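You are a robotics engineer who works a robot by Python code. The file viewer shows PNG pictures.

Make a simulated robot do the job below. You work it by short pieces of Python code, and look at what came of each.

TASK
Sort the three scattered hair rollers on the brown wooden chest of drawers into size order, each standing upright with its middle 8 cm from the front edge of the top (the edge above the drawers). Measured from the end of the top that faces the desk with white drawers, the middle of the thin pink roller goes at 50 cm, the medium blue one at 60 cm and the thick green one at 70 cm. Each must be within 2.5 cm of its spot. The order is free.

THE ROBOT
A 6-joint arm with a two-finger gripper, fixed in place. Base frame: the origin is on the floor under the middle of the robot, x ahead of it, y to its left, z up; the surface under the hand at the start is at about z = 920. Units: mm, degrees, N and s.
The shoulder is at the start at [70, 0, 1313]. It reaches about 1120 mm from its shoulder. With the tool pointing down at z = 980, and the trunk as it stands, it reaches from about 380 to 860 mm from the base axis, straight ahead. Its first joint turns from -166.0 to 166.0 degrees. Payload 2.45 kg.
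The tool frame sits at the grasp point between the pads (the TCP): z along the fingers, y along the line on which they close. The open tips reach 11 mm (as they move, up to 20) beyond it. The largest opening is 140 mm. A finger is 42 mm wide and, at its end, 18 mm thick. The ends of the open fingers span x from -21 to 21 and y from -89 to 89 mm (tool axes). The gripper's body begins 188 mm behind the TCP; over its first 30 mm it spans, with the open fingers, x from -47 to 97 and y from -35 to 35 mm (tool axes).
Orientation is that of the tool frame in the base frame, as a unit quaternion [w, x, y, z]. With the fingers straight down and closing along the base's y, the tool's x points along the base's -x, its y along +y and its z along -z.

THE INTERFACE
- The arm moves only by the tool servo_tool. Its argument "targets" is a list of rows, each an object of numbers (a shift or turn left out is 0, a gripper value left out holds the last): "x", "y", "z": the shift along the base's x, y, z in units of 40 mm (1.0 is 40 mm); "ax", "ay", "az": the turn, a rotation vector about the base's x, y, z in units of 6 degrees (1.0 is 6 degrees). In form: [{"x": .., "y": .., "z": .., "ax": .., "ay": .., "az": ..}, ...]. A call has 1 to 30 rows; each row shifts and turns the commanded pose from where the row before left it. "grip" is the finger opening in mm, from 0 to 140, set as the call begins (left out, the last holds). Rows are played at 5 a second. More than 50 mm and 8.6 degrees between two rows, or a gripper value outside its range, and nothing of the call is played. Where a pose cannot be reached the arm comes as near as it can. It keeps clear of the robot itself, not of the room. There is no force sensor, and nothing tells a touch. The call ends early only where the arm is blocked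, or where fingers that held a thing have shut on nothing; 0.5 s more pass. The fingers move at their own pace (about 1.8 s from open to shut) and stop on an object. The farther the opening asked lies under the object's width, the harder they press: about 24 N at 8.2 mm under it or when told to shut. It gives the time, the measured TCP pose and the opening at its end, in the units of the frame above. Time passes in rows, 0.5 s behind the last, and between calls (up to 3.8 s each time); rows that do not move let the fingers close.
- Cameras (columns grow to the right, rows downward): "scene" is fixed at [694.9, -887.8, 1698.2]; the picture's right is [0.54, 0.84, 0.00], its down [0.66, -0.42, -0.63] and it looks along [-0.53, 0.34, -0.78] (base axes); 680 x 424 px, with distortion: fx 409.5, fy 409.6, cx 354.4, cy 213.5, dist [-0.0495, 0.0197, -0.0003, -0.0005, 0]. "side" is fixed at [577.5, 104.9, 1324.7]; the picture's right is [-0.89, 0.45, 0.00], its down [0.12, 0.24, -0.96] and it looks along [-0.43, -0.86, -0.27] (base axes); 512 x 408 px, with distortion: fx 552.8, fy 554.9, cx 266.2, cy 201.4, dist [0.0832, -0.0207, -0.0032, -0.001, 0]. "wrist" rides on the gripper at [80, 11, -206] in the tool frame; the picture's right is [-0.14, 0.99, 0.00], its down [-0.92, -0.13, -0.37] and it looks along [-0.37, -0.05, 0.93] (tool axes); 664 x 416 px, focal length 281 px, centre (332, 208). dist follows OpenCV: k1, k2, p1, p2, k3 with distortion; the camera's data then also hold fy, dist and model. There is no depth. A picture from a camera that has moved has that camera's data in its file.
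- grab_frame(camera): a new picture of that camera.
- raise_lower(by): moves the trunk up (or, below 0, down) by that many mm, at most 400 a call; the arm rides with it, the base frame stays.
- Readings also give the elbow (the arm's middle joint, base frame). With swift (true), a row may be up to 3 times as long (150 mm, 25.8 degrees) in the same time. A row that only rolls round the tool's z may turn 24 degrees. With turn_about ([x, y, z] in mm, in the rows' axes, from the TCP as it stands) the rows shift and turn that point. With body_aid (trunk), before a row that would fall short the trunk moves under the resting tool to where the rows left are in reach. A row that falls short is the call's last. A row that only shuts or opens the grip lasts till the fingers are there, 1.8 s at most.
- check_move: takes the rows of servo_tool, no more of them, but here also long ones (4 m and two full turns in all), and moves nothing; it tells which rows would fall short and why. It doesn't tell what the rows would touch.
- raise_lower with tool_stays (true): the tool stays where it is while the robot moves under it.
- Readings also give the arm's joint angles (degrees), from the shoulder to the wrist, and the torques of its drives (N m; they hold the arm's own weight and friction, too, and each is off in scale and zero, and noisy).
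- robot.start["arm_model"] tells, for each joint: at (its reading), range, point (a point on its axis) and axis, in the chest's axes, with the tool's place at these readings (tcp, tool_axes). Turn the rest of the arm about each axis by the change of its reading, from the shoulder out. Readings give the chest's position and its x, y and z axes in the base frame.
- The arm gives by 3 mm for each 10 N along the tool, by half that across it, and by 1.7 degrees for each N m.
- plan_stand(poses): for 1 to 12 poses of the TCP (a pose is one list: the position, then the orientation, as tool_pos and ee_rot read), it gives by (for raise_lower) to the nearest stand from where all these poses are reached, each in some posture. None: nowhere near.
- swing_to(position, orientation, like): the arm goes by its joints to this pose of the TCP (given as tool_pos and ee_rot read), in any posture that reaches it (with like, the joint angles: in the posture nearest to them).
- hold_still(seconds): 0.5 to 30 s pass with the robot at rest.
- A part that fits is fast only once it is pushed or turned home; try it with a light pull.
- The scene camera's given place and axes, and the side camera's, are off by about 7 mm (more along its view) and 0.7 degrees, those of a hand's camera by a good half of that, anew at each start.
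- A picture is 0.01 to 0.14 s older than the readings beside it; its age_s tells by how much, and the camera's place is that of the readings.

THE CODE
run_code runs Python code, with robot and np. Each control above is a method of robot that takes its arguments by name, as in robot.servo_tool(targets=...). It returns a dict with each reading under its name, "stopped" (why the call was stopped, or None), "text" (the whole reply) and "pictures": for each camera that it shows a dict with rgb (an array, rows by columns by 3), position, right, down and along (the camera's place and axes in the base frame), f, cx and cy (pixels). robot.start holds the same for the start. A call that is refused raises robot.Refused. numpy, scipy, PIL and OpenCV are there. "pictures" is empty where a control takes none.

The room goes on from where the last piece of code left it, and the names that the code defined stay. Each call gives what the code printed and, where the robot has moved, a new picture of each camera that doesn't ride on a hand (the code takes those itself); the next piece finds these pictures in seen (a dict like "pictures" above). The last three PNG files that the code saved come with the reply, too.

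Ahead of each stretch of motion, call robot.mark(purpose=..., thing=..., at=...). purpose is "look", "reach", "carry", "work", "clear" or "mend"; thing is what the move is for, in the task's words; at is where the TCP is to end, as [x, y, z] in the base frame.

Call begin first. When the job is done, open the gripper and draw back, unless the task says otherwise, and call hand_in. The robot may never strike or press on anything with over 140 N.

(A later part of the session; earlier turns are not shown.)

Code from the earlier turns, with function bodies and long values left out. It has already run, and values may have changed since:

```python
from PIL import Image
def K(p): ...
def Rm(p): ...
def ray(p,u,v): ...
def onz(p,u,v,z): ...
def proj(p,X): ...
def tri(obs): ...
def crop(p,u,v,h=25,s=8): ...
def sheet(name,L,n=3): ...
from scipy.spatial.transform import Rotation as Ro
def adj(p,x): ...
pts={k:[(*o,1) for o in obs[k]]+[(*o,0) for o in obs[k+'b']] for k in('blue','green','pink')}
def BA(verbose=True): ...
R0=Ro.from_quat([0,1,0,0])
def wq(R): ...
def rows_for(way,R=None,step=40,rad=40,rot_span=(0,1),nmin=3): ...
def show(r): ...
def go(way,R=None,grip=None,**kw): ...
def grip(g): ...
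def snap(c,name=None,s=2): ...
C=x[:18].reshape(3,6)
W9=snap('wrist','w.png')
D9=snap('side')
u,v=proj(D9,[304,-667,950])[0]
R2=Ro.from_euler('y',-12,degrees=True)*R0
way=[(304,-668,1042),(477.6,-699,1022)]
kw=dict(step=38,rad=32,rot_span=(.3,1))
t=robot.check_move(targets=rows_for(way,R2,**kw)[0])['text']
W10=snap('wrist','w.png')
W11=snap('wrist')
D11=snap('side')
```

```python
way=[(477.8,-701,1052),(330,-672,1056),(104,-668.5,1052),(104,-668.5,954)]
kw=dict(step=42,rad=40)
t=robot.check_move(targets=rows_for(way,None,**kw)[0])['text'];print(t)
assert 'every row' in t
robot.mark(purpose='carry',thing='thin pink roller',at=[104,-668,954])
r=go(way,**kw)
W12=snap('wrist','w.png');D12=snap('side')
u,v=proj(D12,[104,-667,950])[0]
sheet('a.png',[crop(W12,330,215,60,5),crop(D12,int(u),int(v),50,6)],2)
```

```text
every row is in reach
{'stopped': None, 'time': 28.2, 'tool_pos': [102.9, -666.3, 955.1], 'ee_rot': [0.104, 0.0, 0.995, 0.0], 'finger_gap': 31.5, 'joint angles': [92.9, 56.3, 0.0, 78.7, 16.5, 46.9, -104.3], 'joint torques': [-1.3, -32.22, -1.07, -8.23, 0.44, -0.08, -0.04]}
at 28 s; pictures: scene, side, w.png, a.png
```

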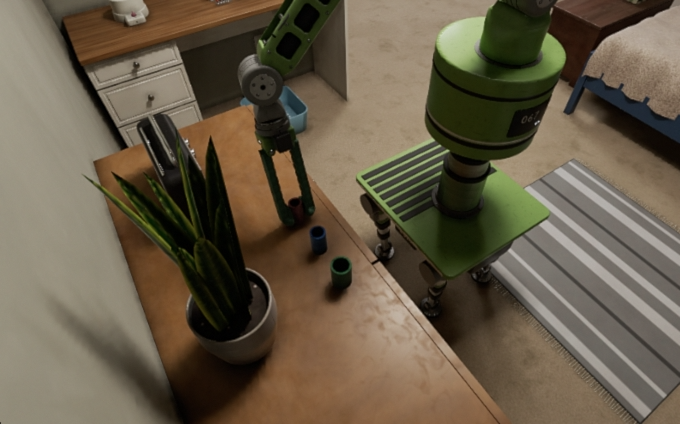

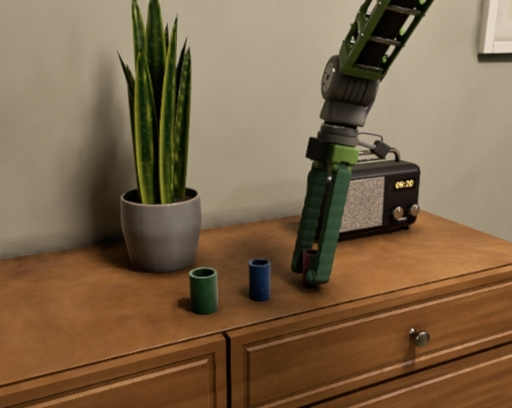

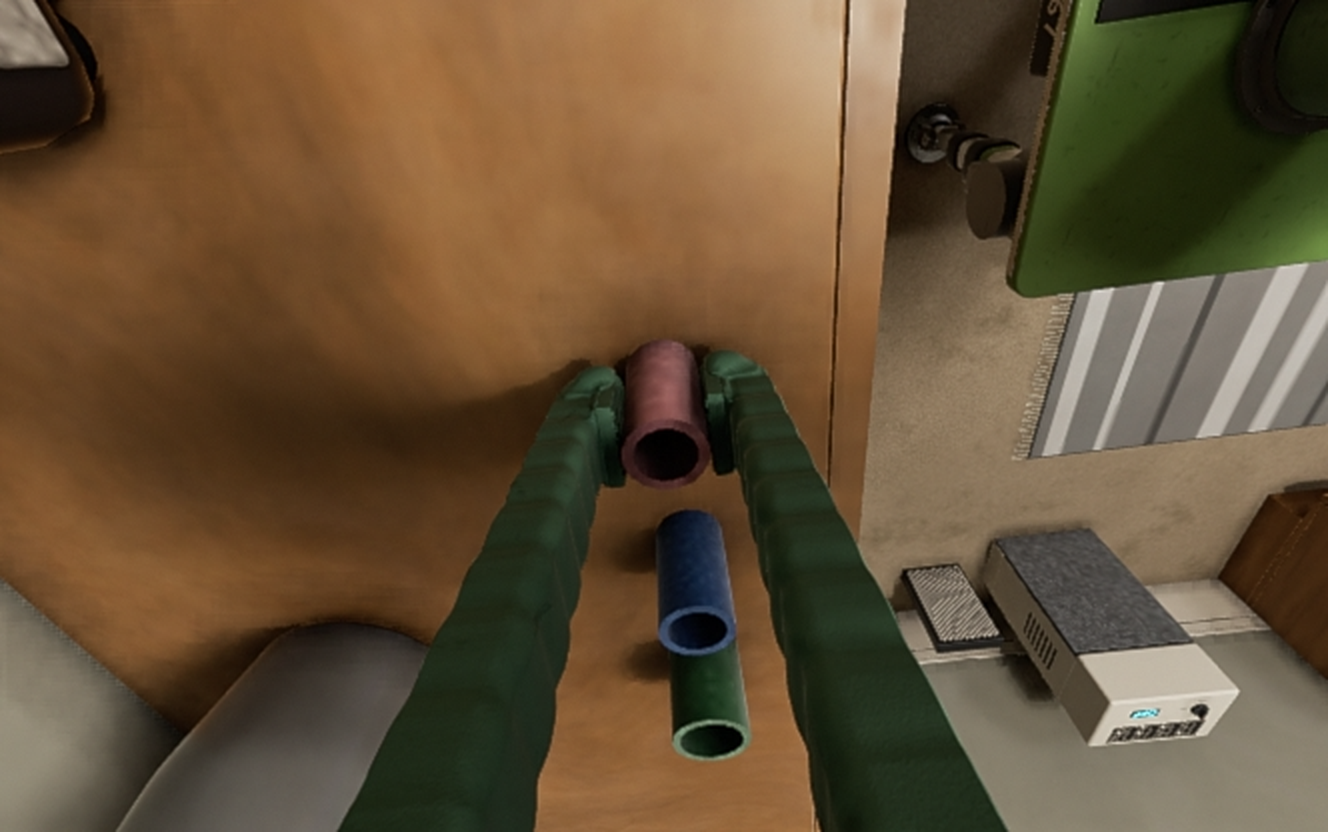

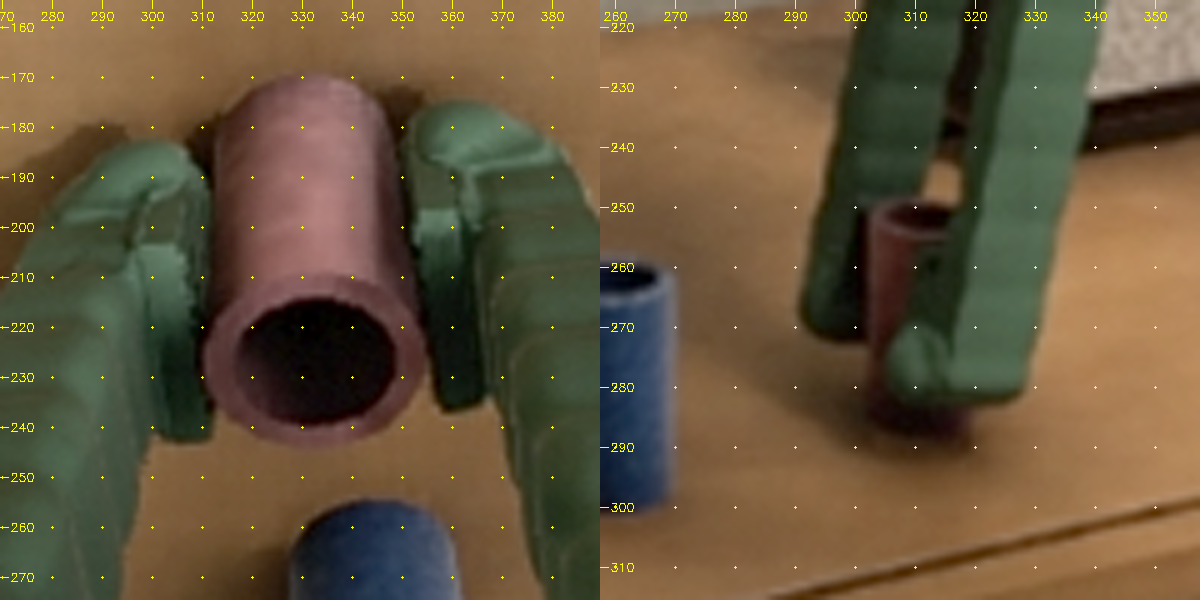

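```python
robot.mark(purpose='clear',thing='thin pink roller',at=[70,-640,1130])
r=grip(60)
r=go([(100,-668.5,1040),(70,-640,1130)],grip=100,step=38)
Wf=snap('wrist','w.png');Df=snap('side');Sf=snap('scene')
L=[]
for p,i in((Sf,0),(Df,1),(Wf,2)):
    for xx in(104,204,304):
        u,v=proj(adj(p,C[i]),[xx,-667,965])[0];L.append(crop(p,int(u),int(v),25,7))
sheet('a.png',L)
```

```text
{'stopped': None, 'time': 29.3, 'tool_pos': [102.9, -666.3, 955.1], 'ee_rot': [0.104, 0.0, 0.995, 0.0], 'finger_gap': 59.8, 'joint angles': [92.9, 56.3, 0.0, 78.7, 16.5, 46.9, -104.3], 'joint torques': [-1.07, -31.41, -1.03, -8.21, 0.33, 0.01, 0.0]}
{'stopped': None, 'time': 31.4, 'tool_pos': [70.1, -639.9, 1128.7], 'ee_rot': [0.104, 0.0, 0.995, 0.0], 'finger_gap': 99.6, 'joint angles': [96.0, 39.3, 0.0, 82.3, 13.7, 60.4, -103.0], 'joint torques': [-1.6, -28.46, -0.98, -9.39, 0.3, 0.08, 0.05]}
at 31 s; pictures: scene, side, w.png, a.png
```

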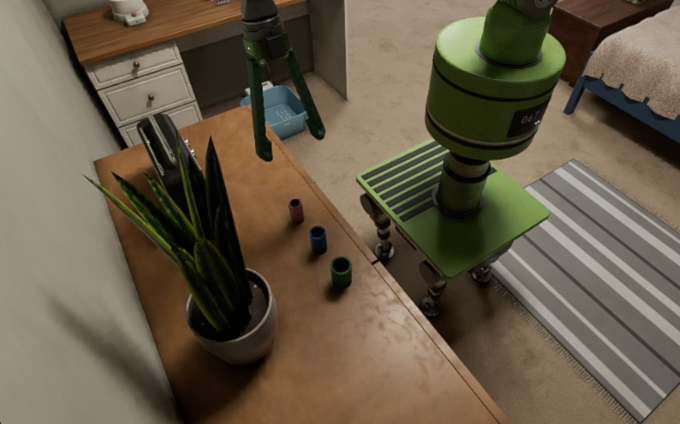

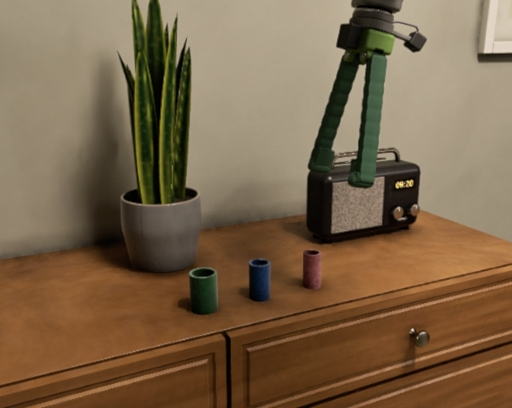

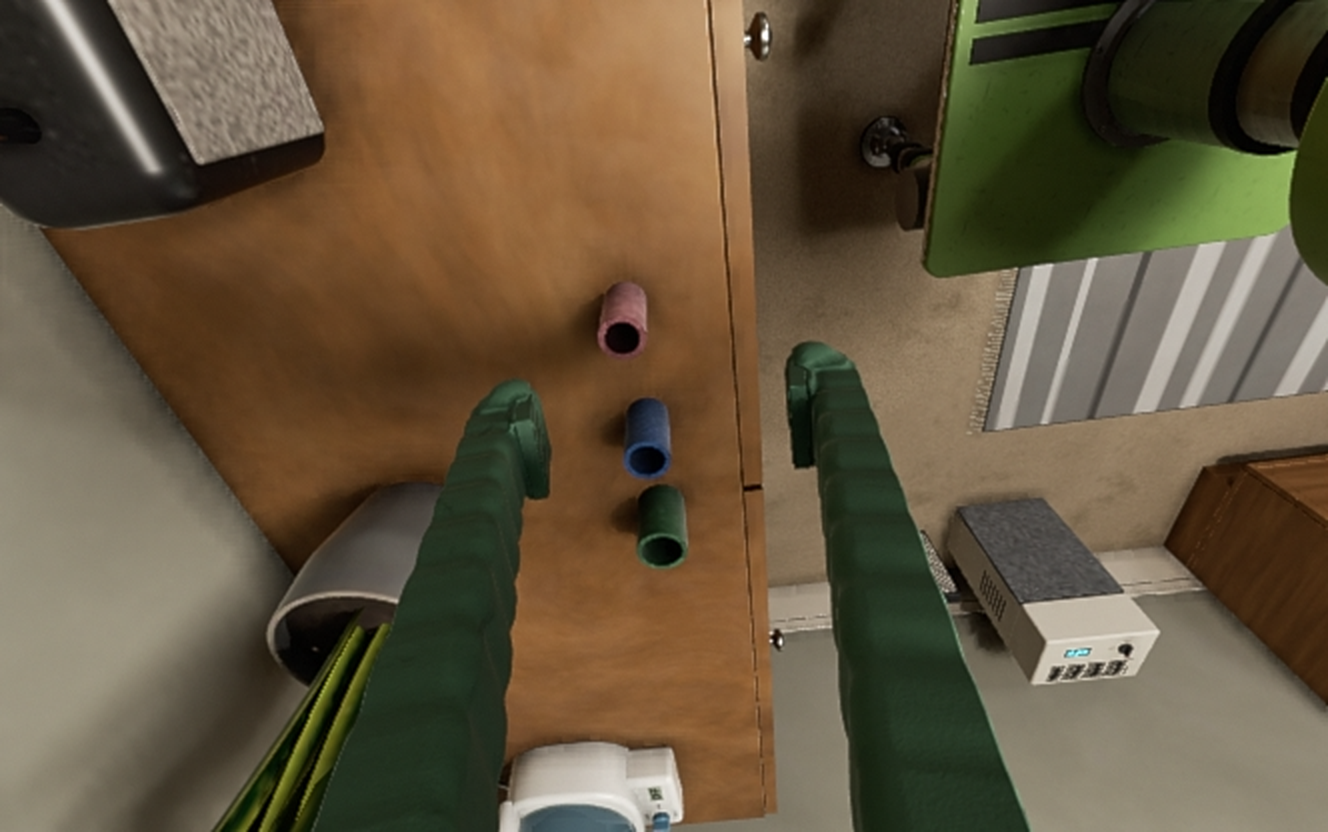

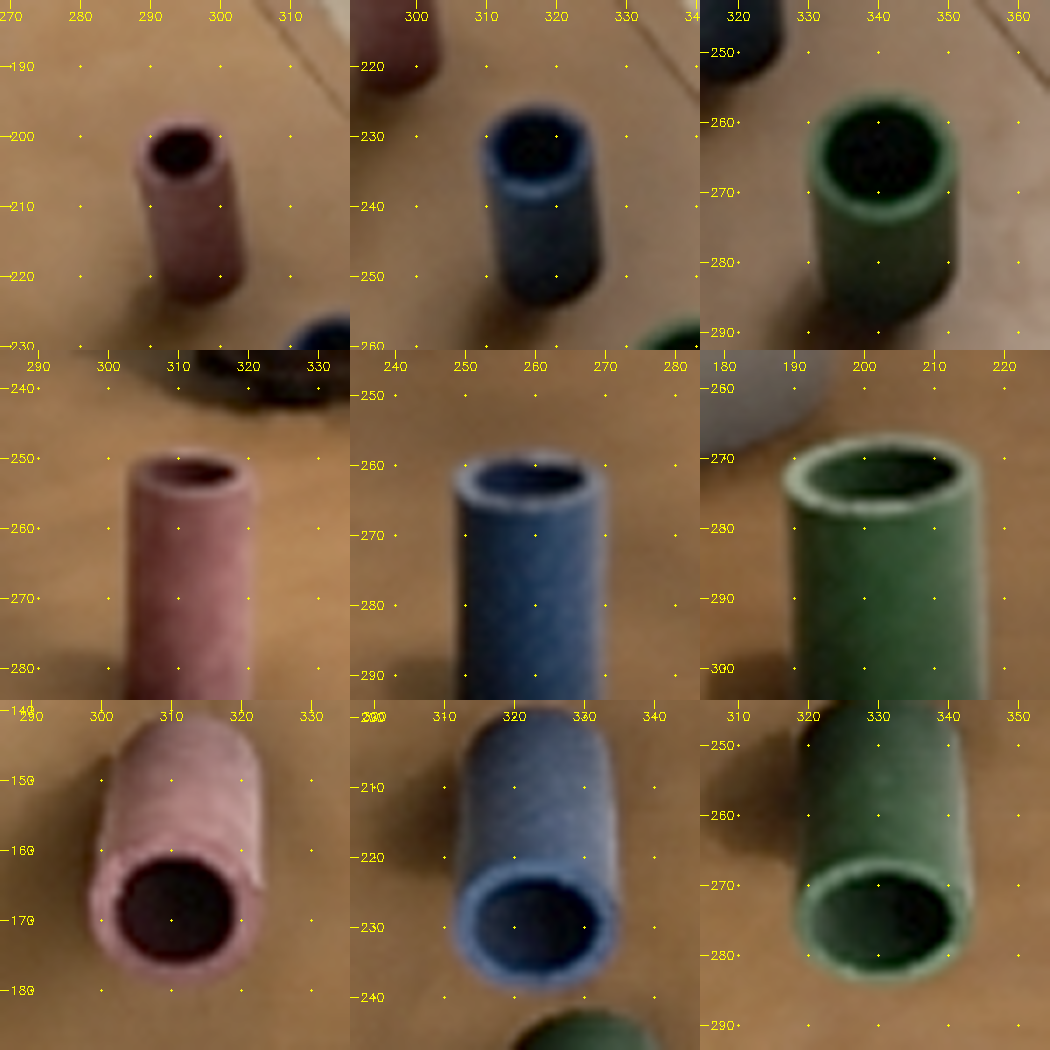

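```python
pts['pinkF']=[(Sf,294.6,202.2,1),(Df,312,252,1),(Wf,310.6,168.8,1)]
pts['blueF']=[(Sf,317,231.4,1),(Df,259.2,261.9,1),(Wf,323.2,229.7,1)]
pts['greenF']=[(Sf,340.7,264.4,1),(Df,202.6,272,1),(Wf,330.6,275.1,1)]
pts['gap']+=[(W9,415.5,195,0),(Wf,371.3,243.8,0)]
x=BA();z0,h,cx,cy,th=x[18:23]
for j,n in enumerate(pts):
    if n.endswith('F'):
        d=x[23+2*j:25+2*j]-[cx,cy];print(n,'from end',round(d@[np.cos(th),np.sin(th)],1),'from front',round(-d@[-np.sin(th),np.cos(th)],1))
```

```text
cost 18.81022874056716 122
[[ 1.5   0.62  5.76  0.2   0.38  0.55]
 [-2.14 -0.35  1.53  0.03 -0.19 -0.2 ]
 [-0.24  0.07  0.51 -0.17  0.32 -0.28]]
z0,h,cx,cy,th [ 9.163359e+02  6.346280e+01 -3.934571e+02 -5.885957e+02  6.000000e-04] [2.496e+00 4.980e-01 2.151e+00 2.327e+00 2.000e-03]
blue [  33.9 -729.9] [1.9 2.2]
green [ 164.1 -749.4] [1.8 2. ]
pink [ 478.3 -699.6] [1.9 2. ]
gap [ 304.1 -587.6] [1.9 2.1]
bc [ -392.5 -1044.6] [2.5 3.2]
blue2 [  64.9 -681.5] [1.8 2.1]
pinkF [ 104.3 -666.1] [1.9 2.1]
blueF [ 206.  -664.7] [1.9 2.1]
greenF [ 304.5 -666.2] [2.  2.1]
pinkF from end 497.8 from front 77.8
blueF from end 599.4 from front 76.4
greenF from end 698.0 from front 78.0
at 31 s; pictures: none, as the robot has not moved
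```

Request:
hand_in()

```text
Handed in.
```

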